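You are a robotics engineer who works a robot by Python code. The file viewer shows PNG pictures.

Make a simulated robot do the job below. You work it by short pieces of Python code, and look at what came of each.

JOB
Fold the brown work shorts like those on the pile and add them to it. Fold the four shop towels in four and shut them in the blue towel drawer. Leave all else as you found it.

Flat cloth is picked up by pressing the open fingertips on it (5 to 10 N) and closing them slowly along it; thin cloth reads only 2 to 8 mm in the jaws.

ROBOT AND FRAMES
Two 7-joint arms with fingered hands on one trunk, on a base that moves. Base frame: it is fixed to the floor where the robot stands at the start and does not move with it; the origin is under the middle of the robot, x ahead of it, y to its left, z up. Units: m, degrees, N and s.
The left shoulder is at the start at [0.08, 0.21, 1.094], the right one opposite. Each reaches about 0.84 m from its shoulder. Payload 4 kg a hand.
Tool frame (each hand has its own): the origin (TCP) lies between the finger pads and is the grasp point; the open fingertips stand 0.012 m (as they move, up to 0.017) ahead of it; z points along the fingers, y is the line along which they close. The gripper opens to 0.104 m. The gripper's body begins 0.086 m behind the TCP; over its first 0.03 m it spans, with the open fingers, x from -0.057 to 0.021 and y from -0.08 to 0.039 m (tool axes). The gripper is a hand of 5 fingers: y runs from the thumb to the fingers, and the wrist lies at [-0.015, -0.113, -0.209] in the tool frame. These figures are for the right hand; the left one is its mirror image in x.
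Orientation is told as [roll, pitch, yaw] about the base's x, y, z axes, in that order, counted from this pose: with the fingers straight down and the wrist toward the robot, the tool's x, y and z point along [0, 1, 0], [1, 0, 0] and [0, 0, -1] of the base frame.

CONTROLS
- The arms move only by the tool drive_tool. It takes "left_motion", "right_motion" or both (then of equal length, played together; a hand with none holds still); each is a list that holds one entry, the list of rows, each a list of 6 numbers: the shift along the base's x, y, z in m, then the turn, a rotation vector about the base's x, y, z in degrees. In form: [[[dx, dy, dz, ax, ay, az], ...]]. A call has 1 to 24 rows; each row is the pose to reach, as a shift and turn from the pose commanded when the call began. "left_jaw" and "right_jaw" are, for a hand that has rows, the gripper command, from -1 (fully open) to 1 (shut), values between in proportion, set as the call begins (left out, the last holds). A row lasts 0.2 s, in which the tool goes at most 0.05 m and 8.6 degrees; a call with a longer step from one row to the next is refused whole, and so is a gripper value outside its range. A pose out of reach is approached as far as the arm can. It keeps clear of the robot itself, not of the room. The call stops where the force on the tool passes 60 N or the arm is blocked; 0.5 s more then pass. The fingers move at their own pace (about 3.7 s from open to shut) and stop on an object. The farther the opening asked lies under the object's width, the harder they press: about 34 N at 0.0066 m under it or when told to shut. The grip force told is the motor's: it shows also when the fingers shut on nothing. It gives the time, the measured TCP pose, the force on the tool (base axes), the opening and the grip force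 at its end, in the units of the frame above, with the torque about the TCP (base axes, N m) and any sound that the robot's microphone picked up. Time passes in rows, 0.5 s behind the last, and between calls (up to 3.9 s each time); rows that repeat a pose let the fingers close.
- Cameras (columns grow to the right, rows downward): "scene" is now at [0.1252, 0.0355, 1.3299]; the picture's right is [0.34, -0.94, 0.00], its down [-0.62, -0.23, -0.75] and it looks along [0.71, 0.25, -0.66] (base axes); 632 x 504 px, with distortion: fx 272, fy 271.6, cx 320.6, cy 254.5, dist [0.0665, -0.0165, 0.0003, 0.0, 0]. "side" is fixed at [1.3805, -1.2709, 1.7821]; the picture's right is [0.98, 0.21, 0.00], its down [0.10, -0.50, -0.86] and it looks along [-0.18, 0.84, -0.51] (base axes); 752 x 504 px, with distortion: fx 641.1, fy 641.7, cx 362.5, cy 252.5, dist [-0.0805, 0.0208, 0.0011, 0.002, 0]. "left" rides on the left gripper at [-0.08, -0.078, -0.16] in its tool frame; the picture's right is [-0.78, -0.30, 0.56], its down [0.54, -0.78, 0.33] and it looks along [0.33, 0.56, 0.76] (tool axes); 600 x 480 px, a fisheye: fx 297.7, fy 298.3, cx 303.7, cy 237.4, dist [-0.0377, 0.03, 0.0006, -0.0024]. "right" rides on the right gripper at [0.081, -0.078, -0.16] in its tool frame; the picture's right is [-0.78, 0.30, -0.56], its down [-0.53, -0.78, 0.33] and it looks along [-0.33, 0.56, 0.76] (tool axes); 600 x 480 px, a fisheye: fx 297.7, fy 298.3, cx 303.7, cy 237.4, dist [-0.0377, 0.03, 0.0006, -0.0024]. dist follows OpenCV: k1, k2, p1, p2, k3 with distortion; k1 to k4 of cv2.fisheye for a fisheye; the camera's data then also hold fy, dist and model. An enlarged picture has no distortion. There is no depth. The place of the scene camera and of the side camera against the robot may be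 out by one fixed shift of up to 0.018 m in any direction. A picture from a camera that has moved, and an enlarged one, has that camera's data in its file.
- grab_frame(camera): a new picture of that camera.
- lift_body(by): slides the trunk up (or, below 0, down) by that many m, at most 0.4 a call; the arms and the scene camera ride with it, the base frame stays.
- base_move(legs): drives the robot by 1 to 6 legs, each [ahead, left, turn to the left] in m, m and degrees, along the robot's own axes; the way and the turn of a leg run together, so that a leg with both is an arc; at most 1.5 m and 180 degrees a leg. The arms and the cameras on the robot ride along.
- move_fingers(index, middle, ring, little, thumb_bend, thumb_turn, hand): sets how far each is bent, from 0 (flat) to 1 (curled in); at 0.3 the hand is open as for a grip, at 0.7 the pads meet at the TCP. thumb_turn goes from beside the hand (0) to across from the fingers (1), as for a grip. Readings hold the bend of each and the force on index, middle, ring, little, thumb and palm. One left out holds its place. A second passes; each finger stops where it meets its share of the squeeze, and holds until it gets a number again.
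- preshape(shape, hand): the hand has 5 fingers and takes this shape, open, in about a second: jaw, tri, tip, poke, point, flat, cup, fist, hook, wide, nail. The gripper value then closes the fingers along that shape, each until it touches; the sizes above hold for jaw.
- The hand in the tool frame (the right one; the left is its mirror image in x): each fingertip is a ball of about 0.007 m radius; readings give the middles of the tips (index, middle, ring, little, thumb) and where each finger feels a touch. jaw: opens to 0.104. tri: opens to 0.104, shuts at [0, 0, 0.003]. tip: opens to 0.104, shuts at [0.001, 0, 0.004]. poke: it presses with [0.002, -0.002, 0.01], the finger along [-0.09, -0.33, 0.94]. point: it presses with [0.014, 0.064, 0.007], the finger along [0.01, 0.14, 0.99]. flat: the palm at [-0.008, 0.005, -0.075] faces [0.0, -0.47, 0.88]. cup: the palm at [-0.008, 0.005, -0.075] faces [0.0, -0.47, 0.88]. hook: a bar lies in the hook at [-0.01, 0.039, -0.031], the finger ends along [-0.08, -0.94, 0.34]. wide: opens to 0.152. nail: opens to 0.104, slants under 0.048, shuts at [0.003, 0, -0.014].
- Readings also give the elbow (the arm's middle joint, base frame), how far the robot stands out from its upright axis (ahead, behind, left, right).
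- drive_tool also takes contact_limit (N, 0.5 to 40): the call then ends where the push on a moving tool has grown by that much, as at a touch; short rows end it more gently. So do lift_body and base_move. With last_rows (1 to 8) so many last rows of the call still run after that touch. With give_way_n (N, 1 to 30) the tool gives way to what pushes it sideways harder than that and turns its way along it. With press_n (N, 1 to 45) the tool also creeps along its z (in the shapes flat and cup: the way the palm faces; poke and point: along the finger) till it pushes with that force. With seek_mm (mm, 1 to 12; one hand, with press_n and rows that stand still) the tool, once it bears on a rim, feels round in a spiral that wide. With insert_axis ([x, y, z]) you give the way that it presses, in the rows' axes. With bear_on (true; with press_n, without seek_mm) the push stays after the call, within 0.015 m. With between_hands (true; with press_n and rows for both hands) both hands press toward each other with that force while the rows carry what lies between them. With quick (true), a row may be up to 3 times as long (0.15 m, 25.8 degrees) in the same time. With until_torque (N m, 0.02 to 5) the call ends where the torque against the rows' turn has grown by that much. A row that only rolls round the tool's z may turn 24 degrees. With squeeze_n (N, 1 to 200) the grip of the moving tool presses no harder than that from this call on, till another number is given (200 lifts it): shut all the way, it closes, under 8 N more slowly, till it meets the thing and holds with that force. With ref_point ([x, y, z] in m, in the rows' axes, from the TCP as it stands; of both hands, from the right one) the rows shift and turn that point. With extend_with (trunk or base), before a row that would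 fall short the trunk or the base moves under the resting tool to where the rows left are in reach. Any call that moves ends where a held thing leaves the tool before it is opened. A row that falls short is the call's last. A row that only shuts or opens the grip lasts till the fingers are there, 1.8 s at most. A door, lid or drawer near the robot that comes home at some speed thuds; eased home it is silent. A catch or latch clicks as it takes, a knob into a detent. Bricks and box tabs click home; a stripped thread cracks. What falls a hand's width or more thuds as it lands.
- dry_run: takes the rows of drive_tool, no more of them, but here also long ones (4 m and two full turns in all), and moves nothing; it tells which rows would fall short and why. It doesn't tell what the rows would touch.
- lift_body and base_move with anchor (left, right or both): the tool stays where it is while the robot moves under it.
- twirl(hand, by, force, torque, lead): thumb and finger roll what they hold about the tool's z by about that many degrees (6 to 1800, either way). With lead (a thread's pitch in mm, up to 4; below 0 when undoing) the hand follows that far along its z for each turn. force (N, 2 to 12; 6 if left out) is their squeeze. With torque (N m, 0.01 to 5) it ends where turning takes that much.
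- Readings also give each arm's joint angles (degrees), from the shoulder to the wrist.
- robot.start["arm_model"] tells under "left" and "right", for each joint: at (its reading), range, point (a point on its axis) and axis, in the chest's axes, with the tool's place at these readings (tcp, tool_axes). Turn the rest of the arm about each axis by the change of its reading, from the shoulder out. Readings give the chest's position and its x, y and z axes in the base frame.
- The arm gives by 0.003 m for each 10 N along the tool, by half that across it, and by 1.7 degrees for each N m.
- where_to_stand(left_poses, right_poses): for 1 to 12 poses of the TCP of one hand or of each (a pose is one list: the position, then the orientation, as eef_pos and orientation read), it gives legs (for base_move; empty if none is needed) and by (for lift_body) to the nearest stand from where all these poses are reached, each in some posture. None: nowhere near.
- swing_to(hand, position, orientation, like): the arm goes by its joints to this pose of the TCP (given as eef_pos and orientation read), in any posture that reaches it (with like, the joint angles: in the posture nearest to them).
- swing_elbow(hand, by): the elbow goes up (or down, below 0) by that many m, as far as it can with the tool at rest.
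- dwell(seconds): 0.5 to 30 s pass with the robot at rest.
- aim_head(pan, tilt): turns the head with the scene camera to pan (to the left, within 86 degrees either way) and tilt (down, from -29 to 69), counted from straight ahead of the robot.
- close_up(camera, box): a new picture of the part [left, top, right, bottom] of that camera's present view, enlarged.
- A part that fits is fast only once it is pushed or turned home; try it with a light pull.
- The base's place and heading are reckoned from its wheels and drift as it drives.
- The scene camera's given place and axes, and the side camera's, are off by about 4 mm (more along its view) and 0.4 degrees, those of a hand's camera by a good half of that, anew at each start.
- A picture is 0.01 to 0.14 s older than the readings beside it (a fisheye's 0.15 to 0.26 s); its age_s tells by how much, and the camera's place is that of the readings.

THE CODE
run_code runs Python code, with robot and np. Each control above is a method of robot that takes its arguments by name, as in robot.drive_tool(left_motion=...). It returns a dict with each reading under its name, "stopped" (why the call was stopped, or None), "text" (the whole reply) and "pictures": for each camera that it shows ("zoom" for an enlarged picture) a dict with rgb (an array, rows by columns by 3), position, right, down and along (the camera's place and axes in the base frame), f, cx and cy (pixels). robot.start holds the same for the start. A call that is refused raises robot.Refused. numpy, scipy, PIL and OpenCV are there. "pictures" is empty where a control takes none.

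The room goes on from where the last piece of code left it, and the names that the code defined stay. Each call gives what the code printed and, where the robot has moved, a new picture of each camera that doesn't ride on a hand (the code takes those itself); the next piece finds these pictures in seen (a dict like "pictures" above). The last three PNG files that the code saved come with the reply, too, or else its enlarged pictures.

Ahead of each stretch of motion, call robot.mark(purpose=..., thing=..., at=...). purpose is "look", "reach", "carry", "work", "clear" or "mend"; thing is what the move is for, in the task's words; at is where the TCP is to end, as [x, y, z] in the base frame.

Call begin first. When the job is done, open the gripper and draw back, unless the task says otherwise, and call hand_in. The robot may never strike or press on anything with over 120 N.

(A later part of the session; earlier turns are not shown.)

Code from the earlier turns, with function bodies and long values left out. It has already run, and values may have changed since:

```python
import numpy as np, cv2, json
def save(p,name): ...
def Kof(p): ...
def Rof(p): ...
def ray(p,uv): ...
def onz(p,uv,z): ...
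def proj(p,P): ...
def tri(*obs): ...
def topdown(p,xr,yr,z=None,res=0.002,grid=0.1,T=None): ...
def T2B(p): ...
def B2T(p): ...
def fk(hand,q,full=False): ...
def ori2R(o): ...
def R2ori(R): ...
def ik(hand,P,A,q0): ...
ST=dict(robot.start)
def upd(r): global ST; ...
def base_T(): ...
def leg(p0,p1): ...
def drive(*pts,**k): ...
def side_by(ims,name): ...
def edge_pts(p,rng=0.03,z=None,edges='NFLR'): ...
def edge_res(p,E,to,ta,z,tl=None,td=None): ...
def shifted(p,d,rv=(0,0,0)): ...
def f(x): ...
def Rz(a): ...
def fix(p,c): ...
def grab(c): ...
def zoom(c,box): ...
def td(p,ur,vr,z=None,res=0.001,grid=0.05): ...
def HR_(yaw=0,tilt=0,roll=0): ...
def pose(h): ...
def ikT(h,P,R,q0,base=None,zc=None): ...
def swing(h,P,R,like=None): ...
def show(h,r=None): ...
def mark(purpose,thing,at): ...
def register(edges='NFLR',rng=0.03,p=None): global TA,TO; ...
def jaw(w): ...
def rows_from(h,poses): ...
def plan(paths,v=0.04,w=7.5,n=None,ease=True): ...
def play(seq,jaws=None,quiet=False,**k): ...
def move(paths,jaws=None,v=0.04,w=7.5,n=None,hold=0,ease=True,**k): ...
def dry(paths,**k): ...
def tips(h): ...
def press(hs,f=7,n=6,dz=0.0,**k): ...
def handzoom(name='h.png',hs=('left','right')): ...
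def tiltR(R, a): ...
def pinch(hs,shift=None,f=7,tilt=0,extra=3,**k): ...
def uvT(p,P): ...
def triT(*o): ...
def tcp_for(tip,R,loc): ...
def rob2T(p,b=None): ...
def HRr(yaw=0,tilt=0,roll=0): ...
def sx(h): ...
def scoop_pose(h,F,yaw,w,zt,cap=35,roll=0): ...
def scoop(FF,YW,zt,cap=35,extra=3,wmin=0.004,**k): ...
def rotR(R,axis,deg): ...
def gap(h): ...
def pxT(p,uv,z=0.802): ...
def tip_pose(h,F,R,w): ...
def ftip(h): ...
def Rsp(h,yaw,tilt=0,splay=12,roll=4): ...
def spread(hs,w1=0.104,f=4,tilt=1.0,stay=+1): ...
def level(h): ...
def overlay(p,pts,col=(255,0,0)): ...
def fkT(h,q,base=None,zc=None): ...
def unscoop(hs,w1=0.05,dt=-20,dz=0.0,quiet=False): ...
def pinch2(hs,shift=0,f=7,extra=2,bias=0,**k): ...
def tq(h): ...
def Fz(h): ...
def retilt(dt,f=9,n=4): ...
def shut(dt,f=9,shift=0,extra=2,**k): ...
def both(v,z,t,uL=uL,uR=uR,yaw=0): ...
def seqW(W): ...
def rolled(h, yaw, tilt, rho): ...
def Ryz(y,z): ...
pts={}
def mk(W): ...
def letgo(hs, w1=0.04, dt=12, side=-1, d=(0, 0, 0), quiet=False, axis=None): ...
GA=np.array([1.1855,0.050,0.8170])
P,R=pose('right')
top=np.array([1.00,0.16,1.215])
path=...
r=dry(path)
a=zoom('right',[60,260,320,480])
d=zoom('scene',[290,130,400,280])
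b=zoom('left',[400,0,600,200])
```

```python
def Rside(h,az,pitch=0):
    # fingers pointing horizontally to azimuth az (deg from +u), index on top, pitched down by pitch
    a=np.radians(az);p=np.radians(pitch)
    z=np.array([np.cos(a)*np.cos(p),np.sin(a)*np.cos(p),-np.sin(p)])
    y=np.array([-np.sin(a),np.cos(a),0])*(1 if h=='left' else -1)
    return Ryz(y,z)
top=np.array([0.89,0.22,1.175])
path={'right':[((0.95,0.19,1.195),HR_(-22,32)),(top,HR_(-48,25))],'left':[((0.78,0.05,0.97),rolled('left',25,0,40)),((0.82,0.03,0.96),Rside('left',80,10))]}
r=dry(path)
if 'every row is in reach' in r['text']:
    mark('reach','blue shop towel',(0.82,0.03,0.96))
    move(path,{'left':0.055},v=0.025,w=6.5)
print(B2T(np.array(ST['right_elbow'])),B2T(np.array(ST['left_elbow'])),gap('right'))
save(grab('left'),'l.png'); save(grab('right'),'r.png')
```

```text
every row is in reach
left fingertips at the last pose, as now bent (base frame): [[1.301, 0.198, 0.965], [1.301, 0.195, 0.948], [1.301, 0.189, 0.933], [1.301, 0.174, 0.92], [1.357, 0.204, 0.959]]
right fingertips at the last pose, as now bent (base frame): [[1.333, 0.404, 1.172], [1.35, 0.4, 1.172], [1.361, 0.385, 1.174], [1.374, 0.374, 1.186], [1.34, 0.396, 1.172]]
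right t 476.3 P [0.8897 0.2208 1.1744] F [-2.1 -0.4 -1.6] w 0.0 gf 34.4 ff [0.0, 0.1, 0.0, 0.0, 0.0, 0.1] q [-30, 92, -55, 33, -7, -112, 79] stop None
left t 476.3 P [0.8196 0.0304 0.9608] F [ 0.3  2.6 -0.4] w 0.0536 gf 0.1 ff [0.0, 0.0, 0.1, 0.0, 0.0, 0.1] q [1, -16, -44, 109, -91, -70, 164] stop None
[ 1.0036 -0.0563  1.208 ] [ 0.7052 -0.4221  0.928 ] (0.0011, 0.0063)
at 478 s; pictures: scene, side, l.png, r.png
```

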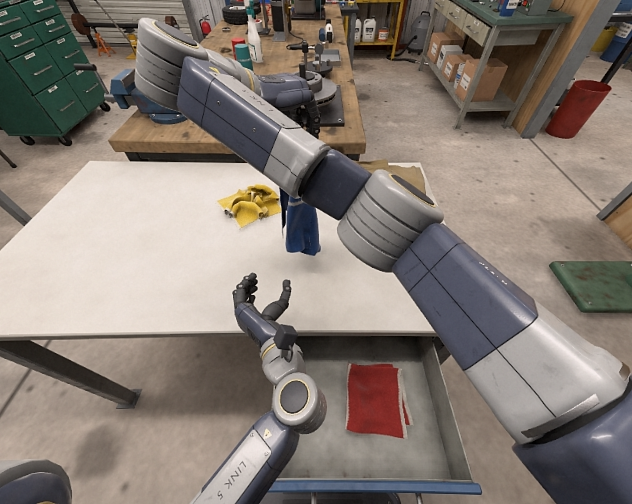

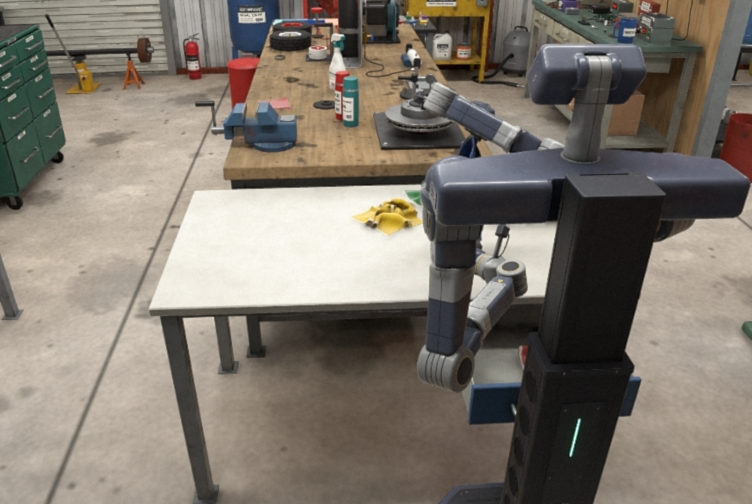

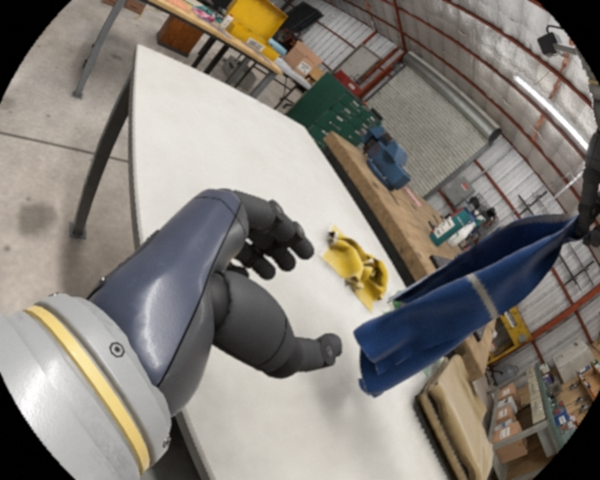

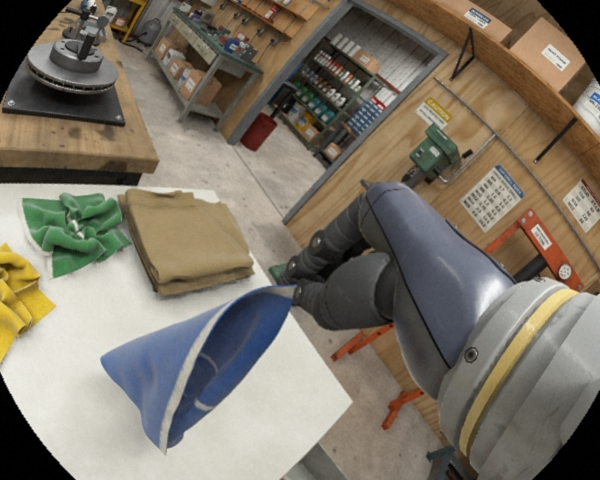

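```python
a=zoom('right',[90,310,250,470]); d=zoom('scene',[260,185,340,265]); b=zoom('left',[335,245,495,405])
save(d,'d.png');save(b,'b.png');save(a,'a.png')
```

```text
at 484 s; pictures: d.png, b.png, a.png
```

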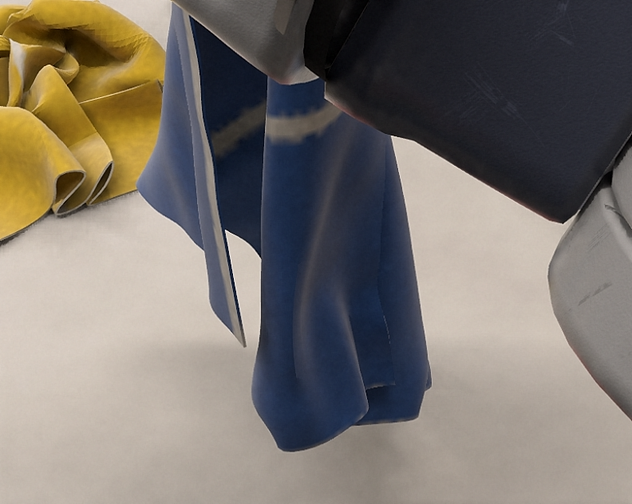

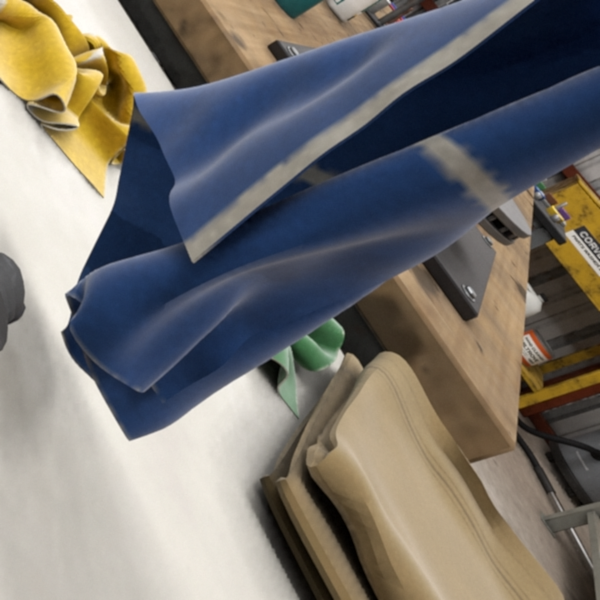

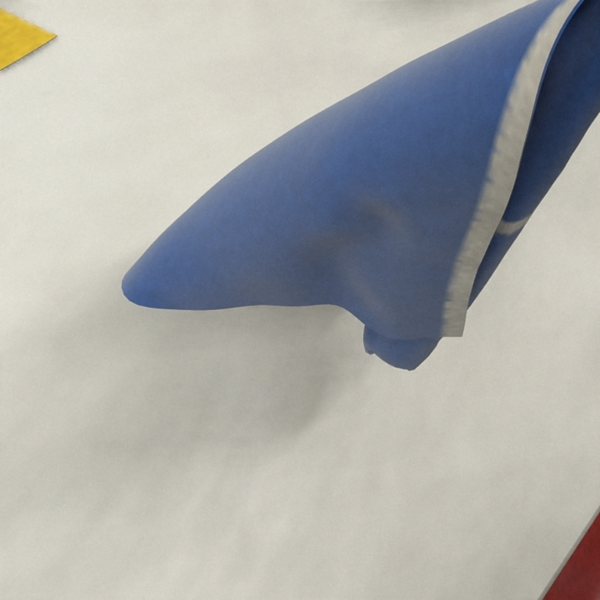

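```python
for nm,o in dict(B=[(d,(244,347)),(b,(193,263)),(a,(462,336))],bend=[(d,(205,255)),(b,(171,190)),(a,(335,304))],left=[(d,(138,187)),(b,(135,95)),(a,(123,290))]).items():
    x,e=triT(*o);pts[nm]=x;print(nm,np.round(x,4),e)
a2=zoom('right',[90,310,250,470]); d2=zoom('scene',[260,185,340,265]); b2=zoom('left',[335,245,495,405])
side_by([d,d2],'d.png');side_by([b,b2],'b.png');side_by([a,a2],'a.png')
```

```text
B [0.8667 0.1521 0.9601] [0.0144 0.0073 0.0111]
bend [0.8389 0.2014 0.9492] [0.0099 0.0082 0.0034]
left [0.7911 0.2549 0.9351] [0.0113 0.0043 0.0085]
at 487 s; pictures: d.png, b.png, a.png
```

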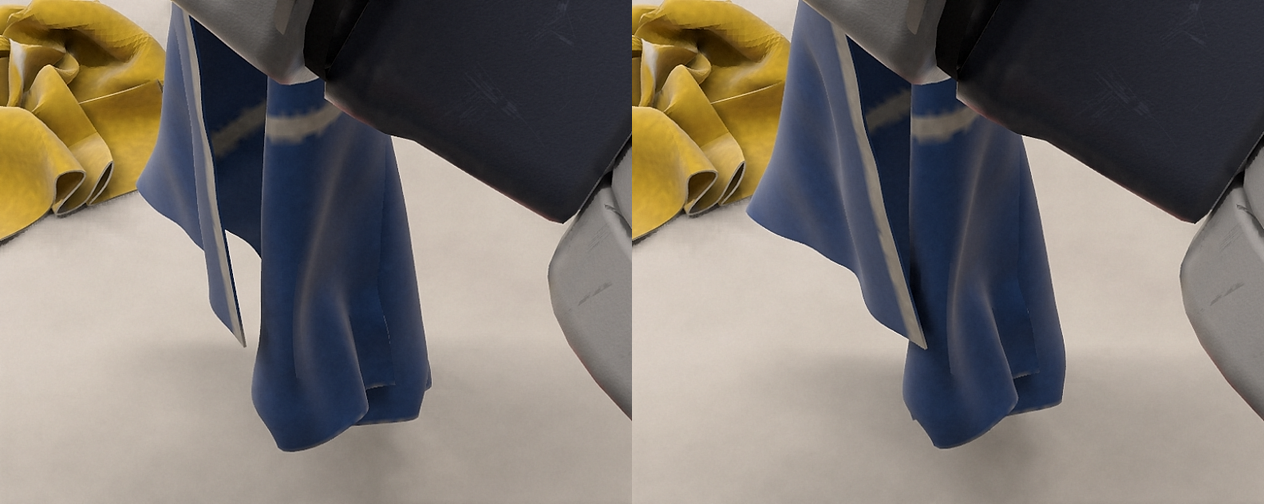

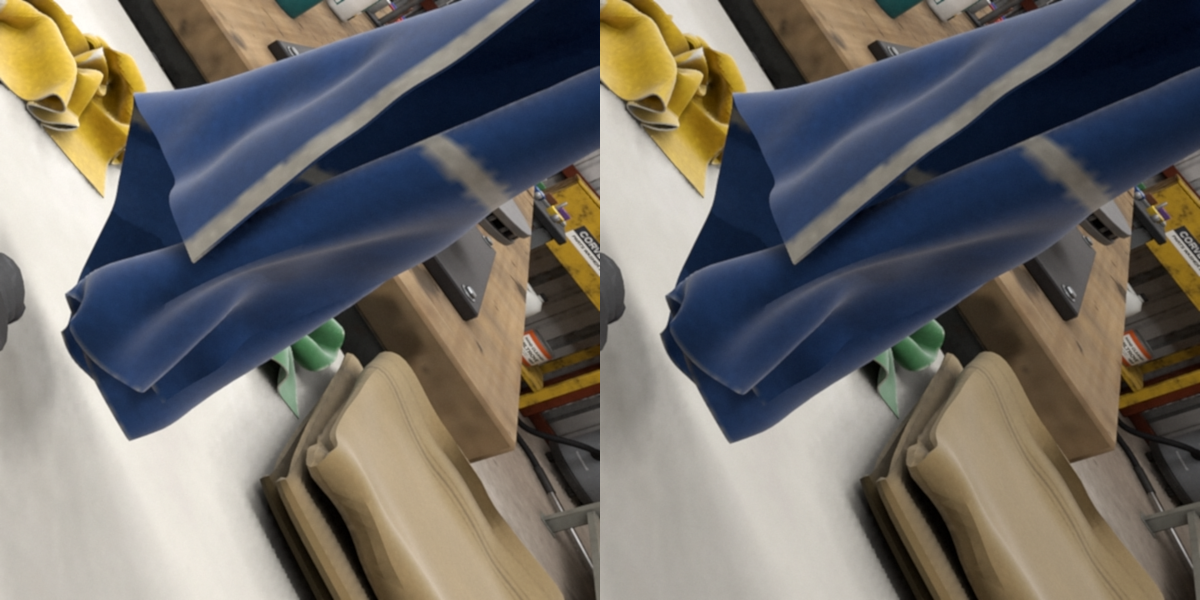

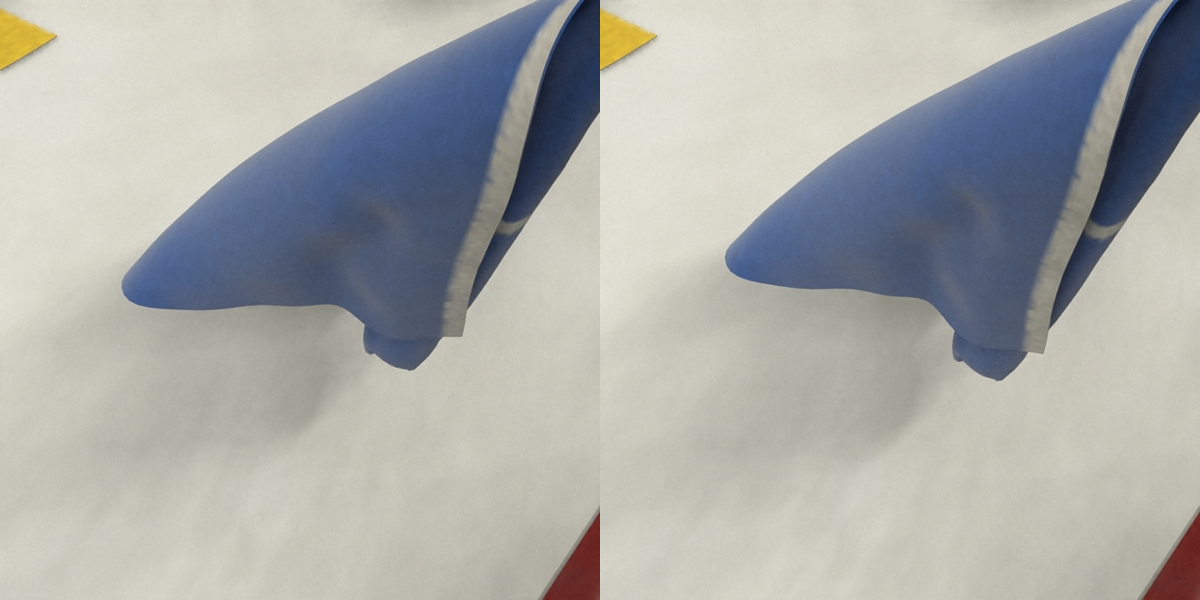

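```python
path={'right':[((0.895,0.22,1.12),HR_(-48,24)),((0.885,0.213,1.082),HR_(-48,23)),((0.855,0.195,1.078),HR_(-48,22))],
      'left':[((0.815,0.03,0.935),Rside('left',80,14)),((0.81,0.03,0.915),Rside('left',82,18)),((0.805,0.03,0.91),Rside('left',84,20))]}
r=dry(path)
if 'every row is in reach' in r['text']:
    mark('reach','blue shop towel',(0.805,0.03,0.91))
    move(path,{'left':0.04},v=0.02)
a=zoom('right',[90,290,270,470]); d=zoom('scene',[245,200,335,290]); b=zoom('left',[300,200,500,400])
save(d,'d.png');save(b,'b.png');save(a,'a.png')
```

```text
every row is in reach
left fingertips at the last pose, as now bent (base frame): [[1.28, 0.191, 0.913], [1.28, 0.185, 0.897], [1.282, 0.176, 0.883], [1.283, 0.159, 0.873], [1.348, 0.202, 0.908]]
right fingertips at the last pose, as now bent (base frame): [[1.308, 0.371, 1.075], [1.327, 0.363, 1.075], [1.336, 0.35, 1.078], [1.348, 0.34, 1.09], [1.316, 0.364, 1.078]]
right t 489.3 P [0.8555 0.1942 1.078 ] F [-0.6  1.2  0.1] w 0.0 gf 34.2 ff [0.0, 0.0, 0.0, 0.0, 0.0, 0.1] q [-33, 81, -53, 36, -8, -113, 89] stop None
left t 489.3 P [0.8051 0.0295 0.9096] F [ 2.8  1.6 -1. ] w 0.0411 gf 0.0 ff [0.0, 0.1, 0.1, 0.0, 0.1, 0.1] q [4, -15, -45, 106, -83, -74, 158] stop None
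at 491 s; pictures: scene, side, d.png, b.png, a.png
```

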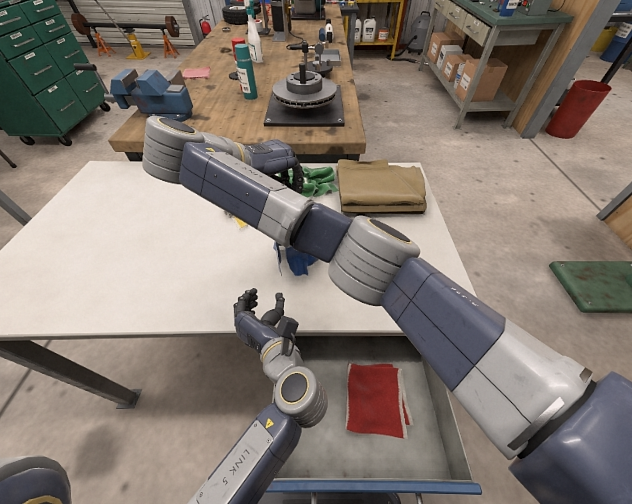

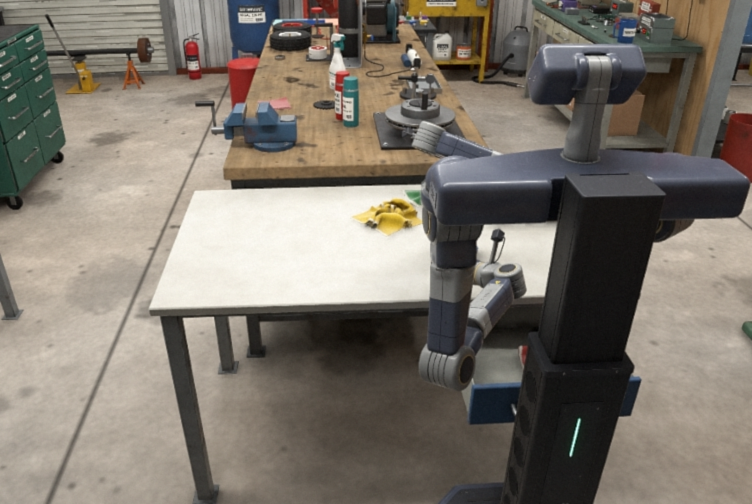

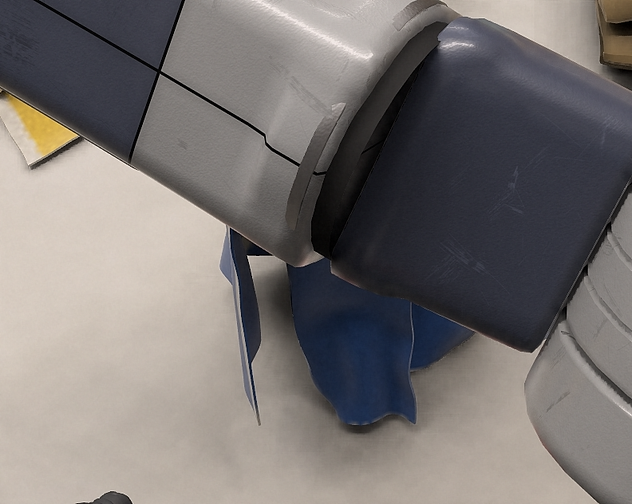

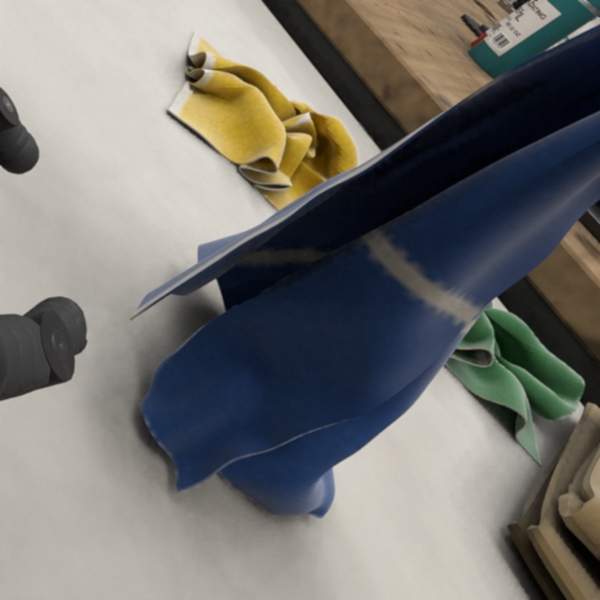

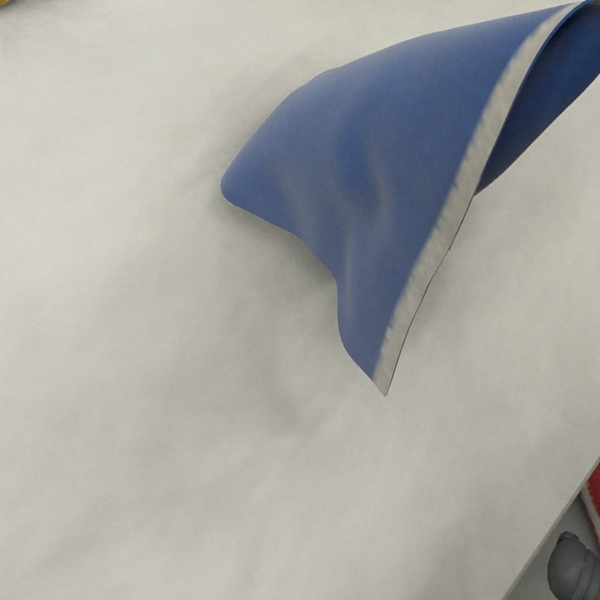

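```python
for nm,o in dict(B=[(d,(260,425)),(b,(131,318)),(a,(385,396))],bend=[(d,(258,335)),(b,(178,293)),(a,(338,288))],C=[(d,(416,422)),(b,(178,490))],low=[(d,(345,422)),(b,(143,405))]).items():
    x,e=triT(*o);pts[nm]=x;print(nm,np.round(x,4),e)
x,e=triT((b,(260,225)),(a,(420,300)));print(x,e)
```

```text
B [0.8213 0.122  0.854 ] [0.0024 0.0043 0.006 ]
bend [0.8161 0.1753 0.8484] [0.0054 0.0038 0.003 ]
C [0.8915 0.164  0.7996] [0.0008 0.0008]
low [0.855  0.1615 0.8042] [0.0005 0.0005]
[0.8188 0.148  0.9152] [0.0006 0.0006]
at 491 s; pictures: none, as the robot has not moved
```

```python
def close(hs,n=3):
    # pure grip rows (no shift), which last till the fingers are there
    a={}
    for h in hs: a[h+'_motion']=[[[0]*6]*n];a[h+'_jaw']=1
    r=upd(robot.drive_tool(**a))
    for h in hs: show(h,r);print(h,gap(h))
    return r
RB=Rside('left',86,14);GB=np.array([0.8195,0.147,0.872])
path={'left':[(GB-RB[:,2]*0.055,RB),(GB,RB)]}
r=dry(path)
if 'every row is in reach' in r['text']:
    mark('reach','blue shop towel',GB)
    move(path,v=0.025)
a=zoom('right',[120,300,300,480]); d=zoom('scene',[245,220,335,310]); b=zoom('left',[220,200,420,400])
save(d,'d.png');save(b,'b.png');save(a,'a.png')
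```

```text
every row is in reach
left fingertips at the last pose, as now bent (base frame): [[1.266, 0.308, 0.876], [1.266, 0.304, 0.86], [1.267, 0.296, 0.845], [1.269, 0.28, 0.833], [1.32, 0.318, 0.871]]
left t 493.3 P [0.8194 0.147  0.8714] F [ 0.9  1.8 -1. ] w 0.0411 gf 0.1 ff [0.0, 0.0, 0.1, 0.1, 0.0, 0.0] q [-48, 9, 11, 77, -82, -70, 173] stop None
at 494 s; pictures: scene, side, d.png, b.png, a.png
```

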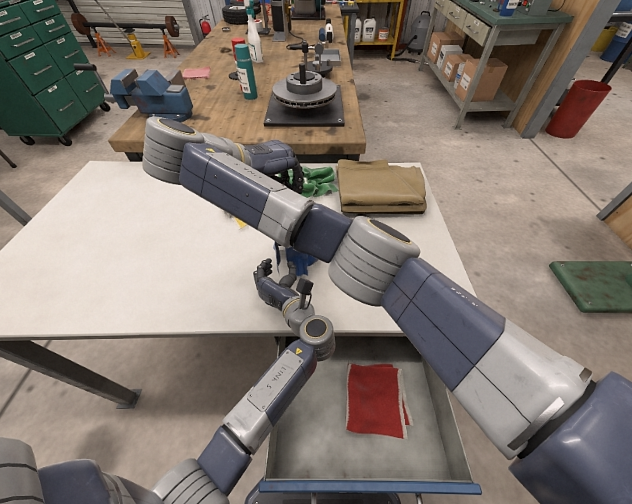

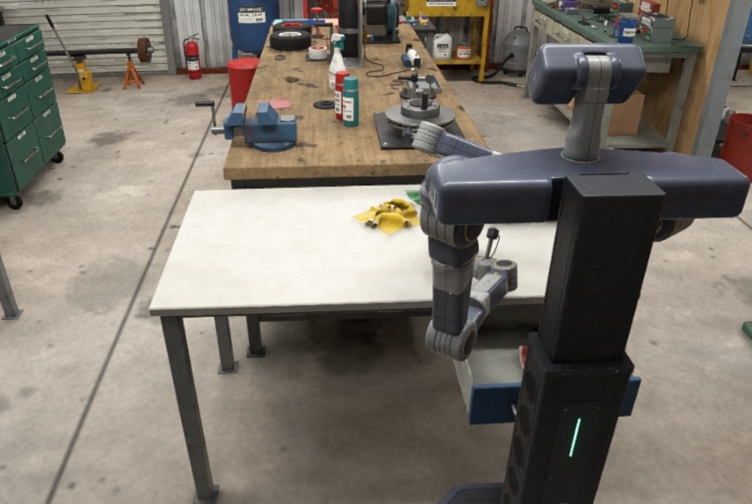

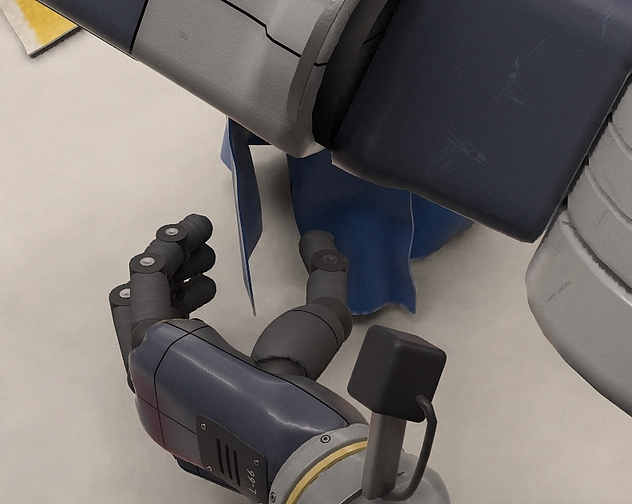

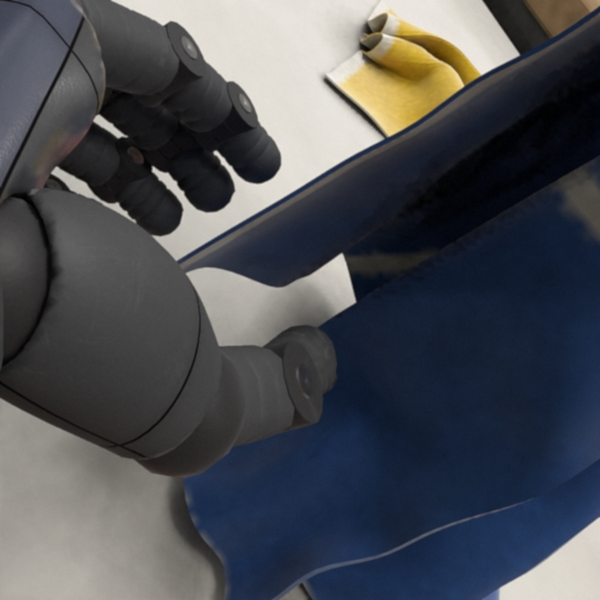

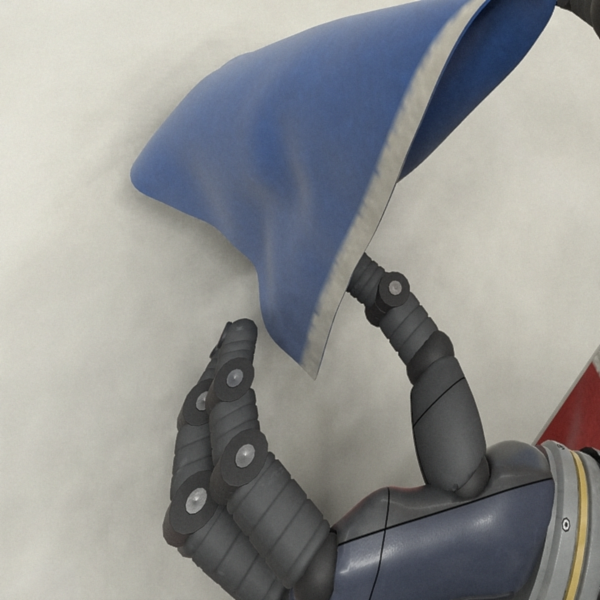

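```python
mark('work','blue shop towel',GB)
close(['left'])
pathL=[((0.80,0.15,0.93),Rside('left',60,25)),((0.79,0.17,1.04),rolled('left',22,8,40)),((0.835,0.20,1.125),rolled('left',0,22,15))]
pathR=[((0.90,0.20,1.10),HR_(-36,22)),((0.99,0.20,1.125),HR_(-16,22)),((1.085,0.20,1.135),rolled('right',0,22,6))]
pp={'left':pathL,'right':pathR}
seq=plan(pp,v=0.03,w=7); print([round(float(np.linalg.norm(x[0]-y[0])),3) for x,y in zip(seq['left'],seq['right'])])
r=dry(pp)
if 'every row is in reach' in r['text']:
    mark('work','blue shop towel',(0.96,0.20,1.13))
    play(seq)
print(gap('left'),gap('right'))
save(grab('left'),'l.png'); save(grab('right'),'r.png'); save(zoom('scene',[220,100,440,300]),'z.png')
```

```text
left t 496.7 P [0.8188 0.147  0.8715] F [ 0.9  1.8 -1.1] w 0.0 gf 33.7 ff [0.0, 0.0, 0.0, 0.0, 0.1, 0.0] q [-47, 9, 11, 77, -82, -71, 173] stop None
left (0.0104, 0.0055)
[0.213, 0.21, 0.207, 0.205, 0.203, 0.201, 0.201, 0.202, 0.205, 0.209, 0.216, 0.224, 0.231, 0.237, 0.242, 0.248, 0.25]
every row is in reach
left fingertips at the last pose, as now bent (base frame): [[1.298, 0.371, 1.124], [1.283, 0.362, 1.119], [1.266, 0.359, 1.117], [1.25, 0.352, 1.126], [1.295, 0.36, 1.12]]
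right fingertips at the last pose, as now bent (base frame): [[1.522, 0.438, 1.133], [1.54, 0.448, 1.13], [1.556, 0.446, 1.132], [1.573, 0.45, 1.143], [1.533, 0.44, 1.134]]
left t 500.6 P [0.8369 0.2006 1.1253] F [ 2.   0.5 -1.4] w 0.0 gf 33.8 ff [0.1, 0.0, 0.1, 0.1, 0.1, 0.0] q [-15, 49, 9, 101, 0, -90, 8] stop None
right t 500.6 P [1.0862 0.1998 1.1356] F [-2.7  0.2 -1.4] w 0.0 gf 33.8 ff [0.0, 0.0, 0.0, 0.0, 0.1, 0.1] q [30, 63, -43, 102, 27, -86, 34] stop None
(0.0096, 0.001) (0.0001, 0.0043)
at 503 s; pictures: scene, side, l.png, r.png, z.png
```

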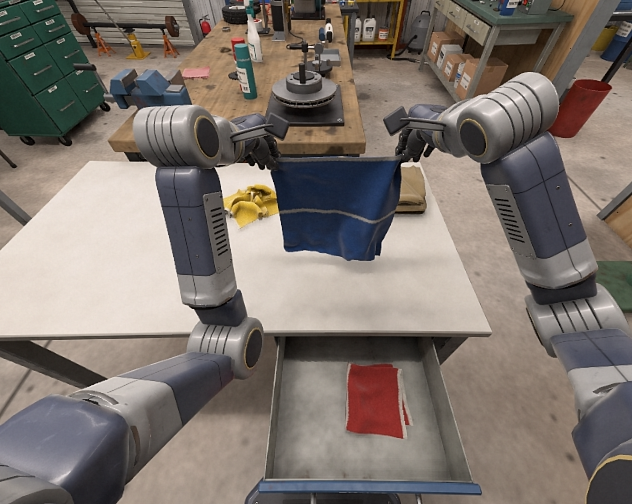

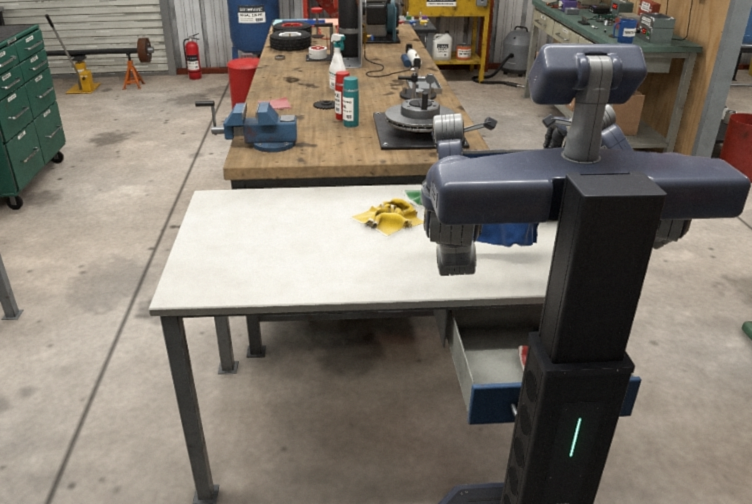

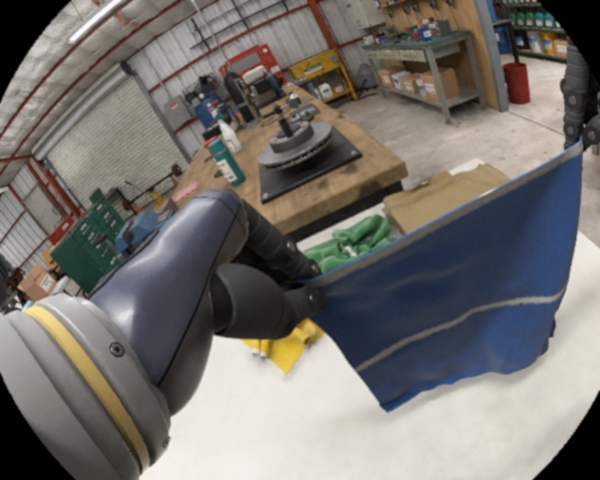

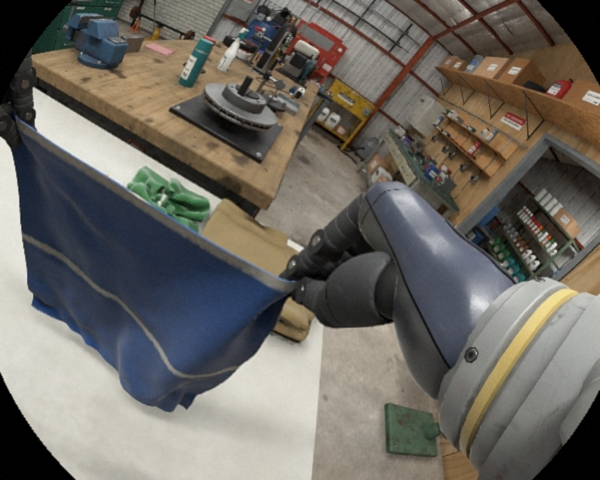

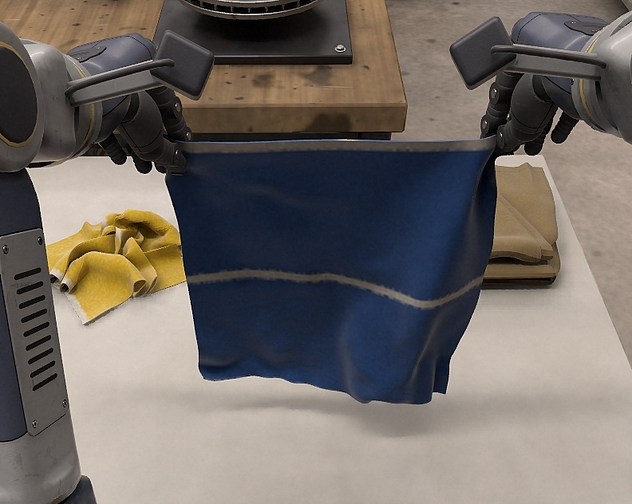

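```python
d=zoom('scene',[255,140,415,280]); b=zoom('left',[340,240,600,440]); a=zoom('right',[0,230,260,450])
save(d,'d.png');save(b,'b.png');save(a,'a.png'); print(np.round(tips('left'),3),np.round(tips('right'),3))
```

```text
[[0.845 0.208 1.125]
 [0.826 0.2   1.12 ]
 [0.811 0.203 1.118]
 [0.792 0.202 1.127]
 [0.837 0.199 1.121]] [[1.079 0.203 1.133]
 [1.098 0.208 1.131]
 [1.113 0.2   1.133]
 [1.129 0.198 1.143]
 [1.09  0.202 1.135]]
at 504 s; pictures: d.png, b.png, a.png
```

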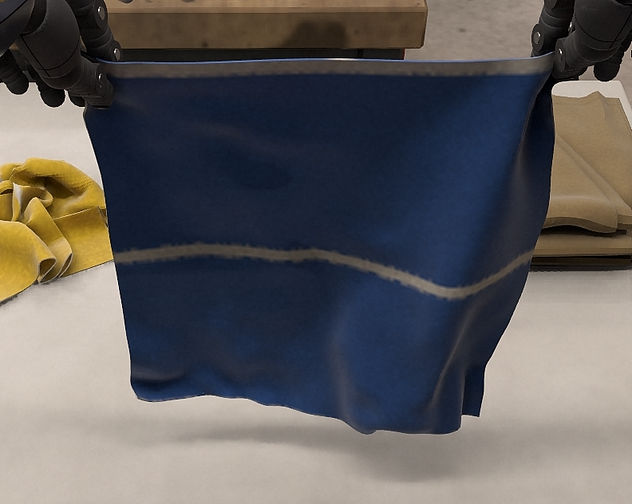

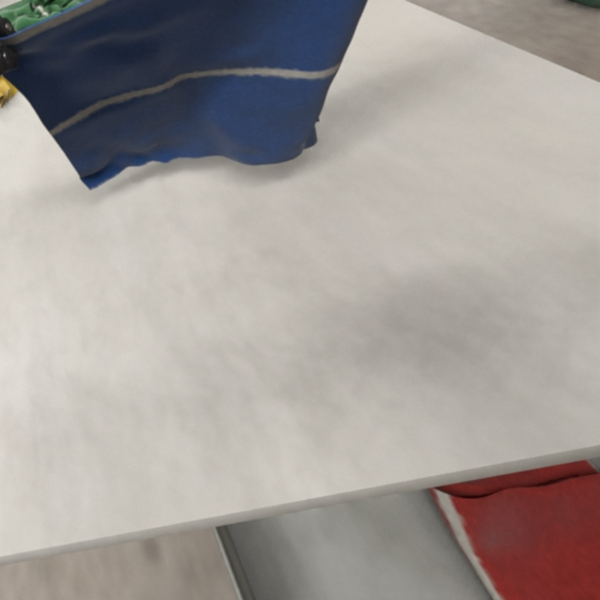

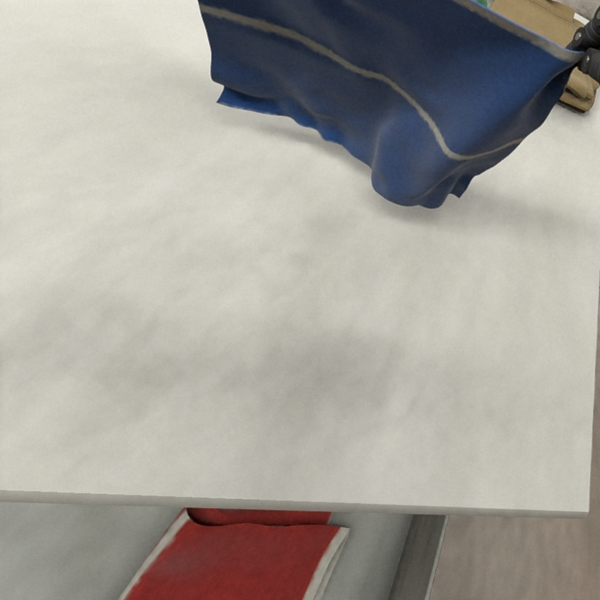

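```python
for nm,o in dict(BL=[(d,(138,400)),(b,(90,190)),(a,(217,102))],BR=[(d,(480,416)),(a,(461,197))],bulge=[(d,(440,432)),(a,(420,207))],sL=[(d,(115,258)),(b,(53,131)),(a,(201,8))],sR=[(d,(532,255)),(a,(520,146))],sBulge=[(d,(452,294)),(a,(455,157))]).items():
    x,e=triT(*o);pts[nm]=x;print(nm,np.round(x,4),e)
```

```text
BL [0.8334 0.1947 0.8686] [0.001  0.002  0.0012]
BR [1.0897 0.1897 0.8551] [0.0003 0.0003]
bulge [1.053  0.1653 0.8676] [0.0024 0.0024]
sL [0.8324 0.205  0.9987] [0.0016 0.0009 0.0011]
sR [1.097  0.1934 1.011 ] [0.0009 0.0009]
sBulge [1.0473 0.1713 0.9984] [0.001 0.001]
at 504 s; pictures: none, as the robot has not moved
```

```python
uL_,uR_=0.837,1.086
def mk2(W,dzL=-0.012,rl=15,rr=6,dvL=0): return {'left':[((uL_,v_+dvL,z+dzL),rolled('left',0,t,rl)) for v_,z,t in W],'right':[((uR_,v_,z),rolled('right',0,t,rr)) for v_,z,t in W]}
W1=[(0.30,1.115,24),(0.345,1.088,24),(0.30,1.055,24),(0.225,1.0,22),(0.155,0.95,17),(0.095,0.918,12)]
W2=[(0.15,0.928,4),(0.21,0.905,-5),(0.255,0.86,-11),(0.272,0.826,-13)]
r=dry(mk2(W1+W2))
if 'every row is in reach' in r['text']:
    mark('work','blue shop towel',(0.96,0.095,0.918))
    move(mk2(W1[:2]),v=0.03,hold=2)
    move(mk2(W1[2:]),v=0.025)
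print(gap('left'),gap('right'))
d=zoom('scene',[250,200,430,330]); save(d,'d.png'); save(grab('left'),'l.png'); save(grab('right'),'r.png')
```

```text
every row is in reach
left fingertips at the last pose, as now bent (base frame): [[1.278, 0.44, 0.809], [1.263, 0.426, 0.81], [1.247, 0.423, 0.806], [1.228, 0.421, 0.814], [1.273, 0.429, 0.812]]
right fingertips at the last pose, as now bent (base frame): [[1.501, 0.505, 0.822], [1.519, 0.514, 0.817], [1.535, 0.513, 0.823], [1.549, 0.523, 0.832], [1.512, 0.508, 0.824]]
left t 505.4 P [0.837  0.3451 1.0761] F [ 1.3  0.8 -0.1] w 0.0 gf 34.5 ff [0.0, 0.0, 0.0, 0.0, 0.1, 0.0] q [-11, 58, 10, 66, 3, -61, 3] stop None
right t 505.4 P [1.0863 0.3447 1.0875] F [-2.5  1.2 -2.3] w 0.0 gf 33.5 ff [0.0, 0.0, 0.0, 0.0, 0.0, 0.1] q [20, 67, -43, 67, 25, -59, 26] stop None
left t 509.2 P [0.8365 0.095  0.9057] F [ 1.7  1.4 -0.2] w 0.0 gf 34.2 ff [0.0, 0.0, 0.1, 0.0, 0.0, 0.1] q [-20, 7, 10, 112, 4, -68, 14] stop None
right t 509.2 P [1.0851 0.0955 0.9185] F [-3.7 -0.2 -1.3] w 0.0 gf 34.1 ff [0.1, 0.1, 0.0, 0.1, 0.1, 0.1] q [49, 17, -60, 115, 7, -74, 19] stop None
(0.0096, 0.001) (0.0001, 0.0043)
at 512 s; pictures: scene, side, d.png, l.png, r.png
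```

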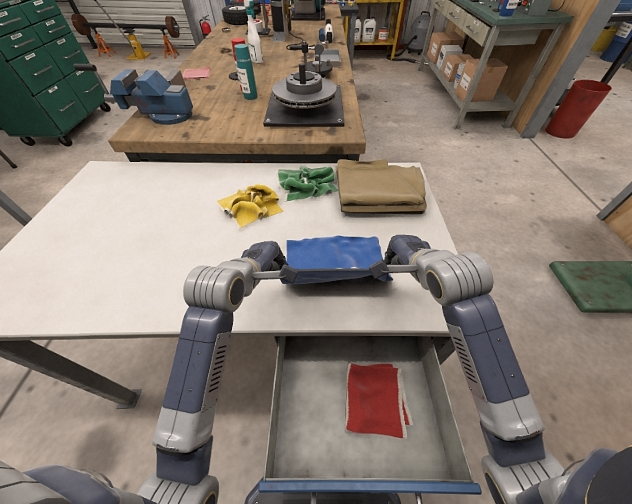

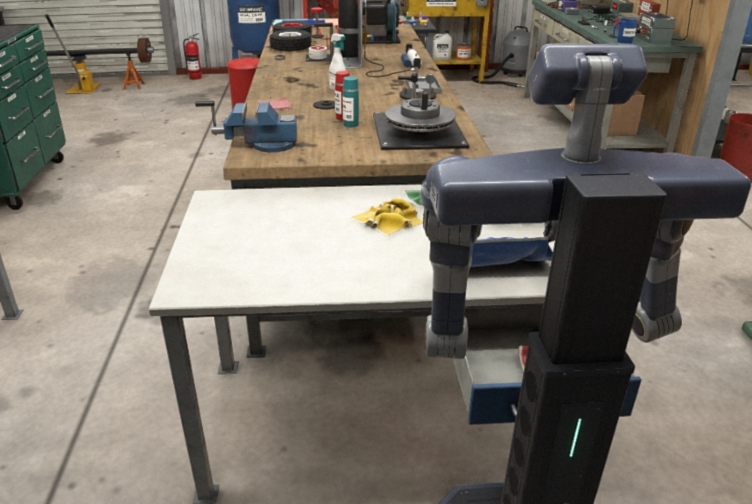

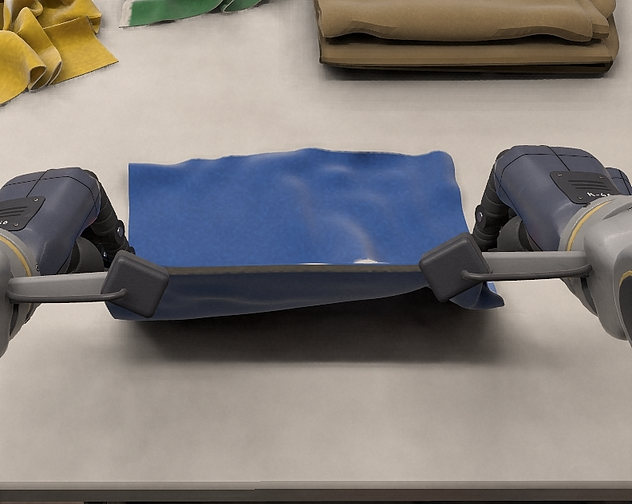

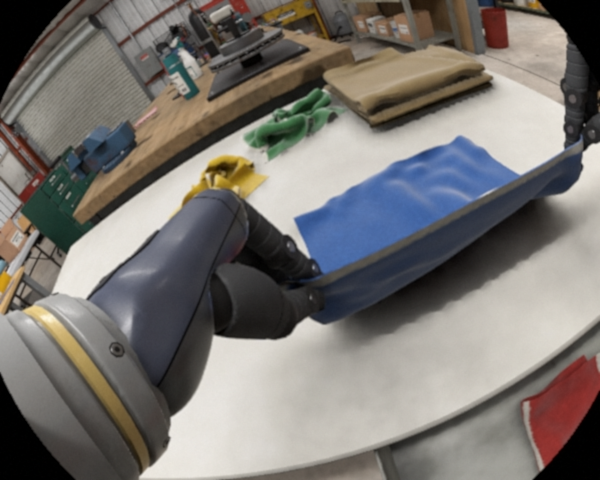

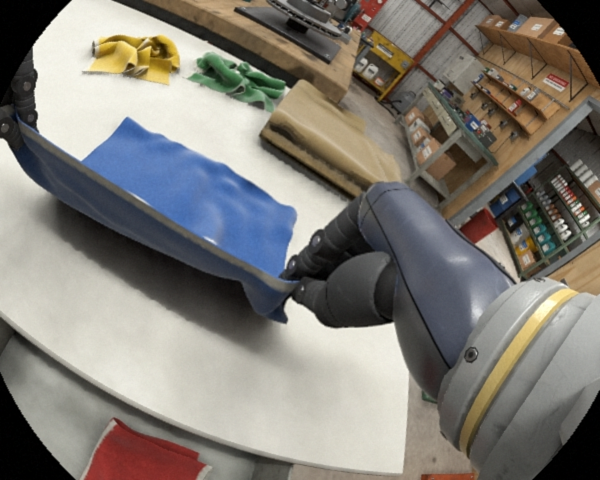

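```python
td(d,(0.76,1.18),(0.08,0.36),z=0.803,res=0.0006).save('td.png')
print(pxT(d,(129,164),0.803),pxT(d,(449,153),0.803))
pr=grab('right');pl=grab('left')
print(pxT(pr,(128,118),0.803),pxT(pr,(295,207),0.803),pxT(pl,(296,218),0.803),pxT(pl,(461,136),0.803))
side_by([zoom('right',[220,220,360,360]),zoom('left',[250,220,390,360])],'a.png')
```

```text
[0.8218 0.2984 0.803 ] [1.107  0.3095 0.803 ]
[0.818  0.2939 0.803 ] [1.0972 0.313  0.803 ] [0.824  0.2937 0.803 ] [1.1013 0.3042 0.803 ]
at 513 s; pictures: td.png, a.png
```

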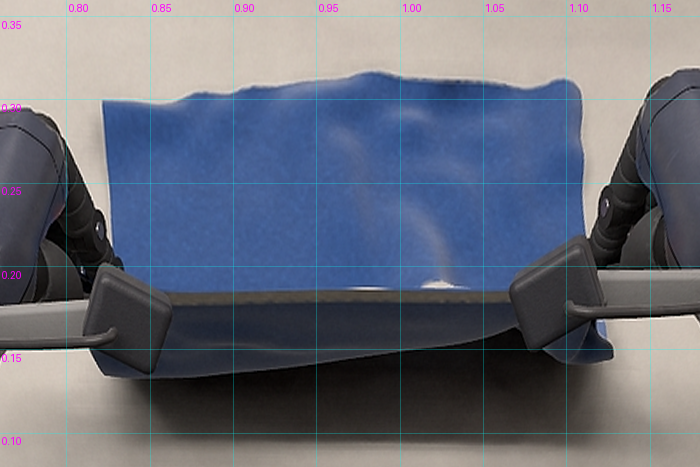

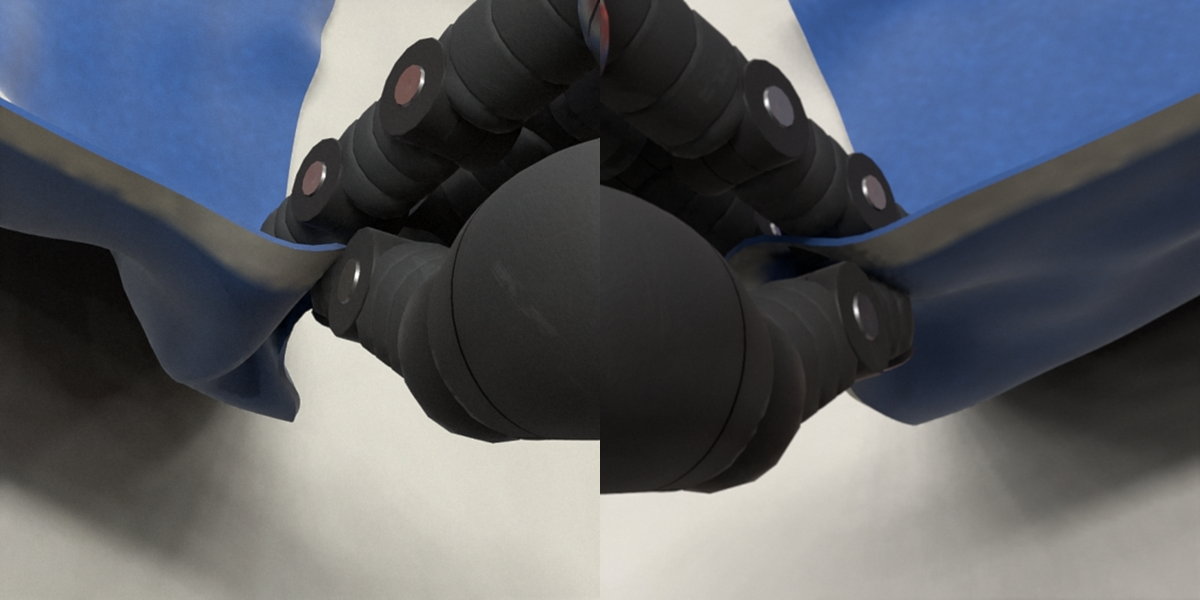

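```python
pathR=[((1.086,0.15,0.932),4),((1.086,0.21,0.92),-5),((1.087,0.26,0.876),-11),((1.087,0.286,0.820),-13)]
pathL=[((0.837,0.148,0.918),4),((0.837,0.202,0.905),-5),((0.838,0.246,0.865),-11),((0.838,0.268,0.820),-13)]
pp={'left':[(P,rolled('left',0,t,14-i*2)) for i,(P,t) in enumerate(pathL)],'right':[(P,rolled('right',0,t,6)) for P,t in pathR]}
r=dry(pp)
if 'every row is in reach' in r['text']:
    mark('work','blue shop towel',(0.96,0.278,0.82))
    move(pp,v=0.022)
d=zoom('scene',[250,190,430,320]); save(d,'d.png'); save(grab('left'),'l.png'); save(grab('right'),'r.png')
```

```text
every row is in reach
left fingertips at the last pose, as now bent (base frame): [[1.28, 0.436, 0.815], [1.265, 0.423, 0.817], [1.249, 0.42, 0.815], [1.231, 0.419, 0.825], [1.276, 0.426, 0.818]]
right fingertips at the last pose, as now bent (base frame): [[1.499, 0.519, 0.816], [1.517, 0.527, 0.812], [1.532, 0.527, 0.817], [1.547, 0.537, 0.826], [1.509, 0.522, 0.818]]
left t 517.0 P [0.8378 0.2684 0.8199] F [1.6 0.8 1.8] w 0.0 gf 34.1 ff [0.0, 0.0, 0.0, 0.0, 0.0, 0.0] q [-11, 54, 10, 38, -4, -67, 8] stop None
right t 517.0 P [1.0861 0.2863 0.8199] F [-1.1 -1.4 -0.4] w 0.0 gf 34.1 ff [0.0, 0.0, 0.1, 0.0, 0.1, 0.1] q [9, 61, -43, 31, 37, -61, 14] stop None
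at 517 s; pictures: scene, side, d.png, l.png, r.png
```

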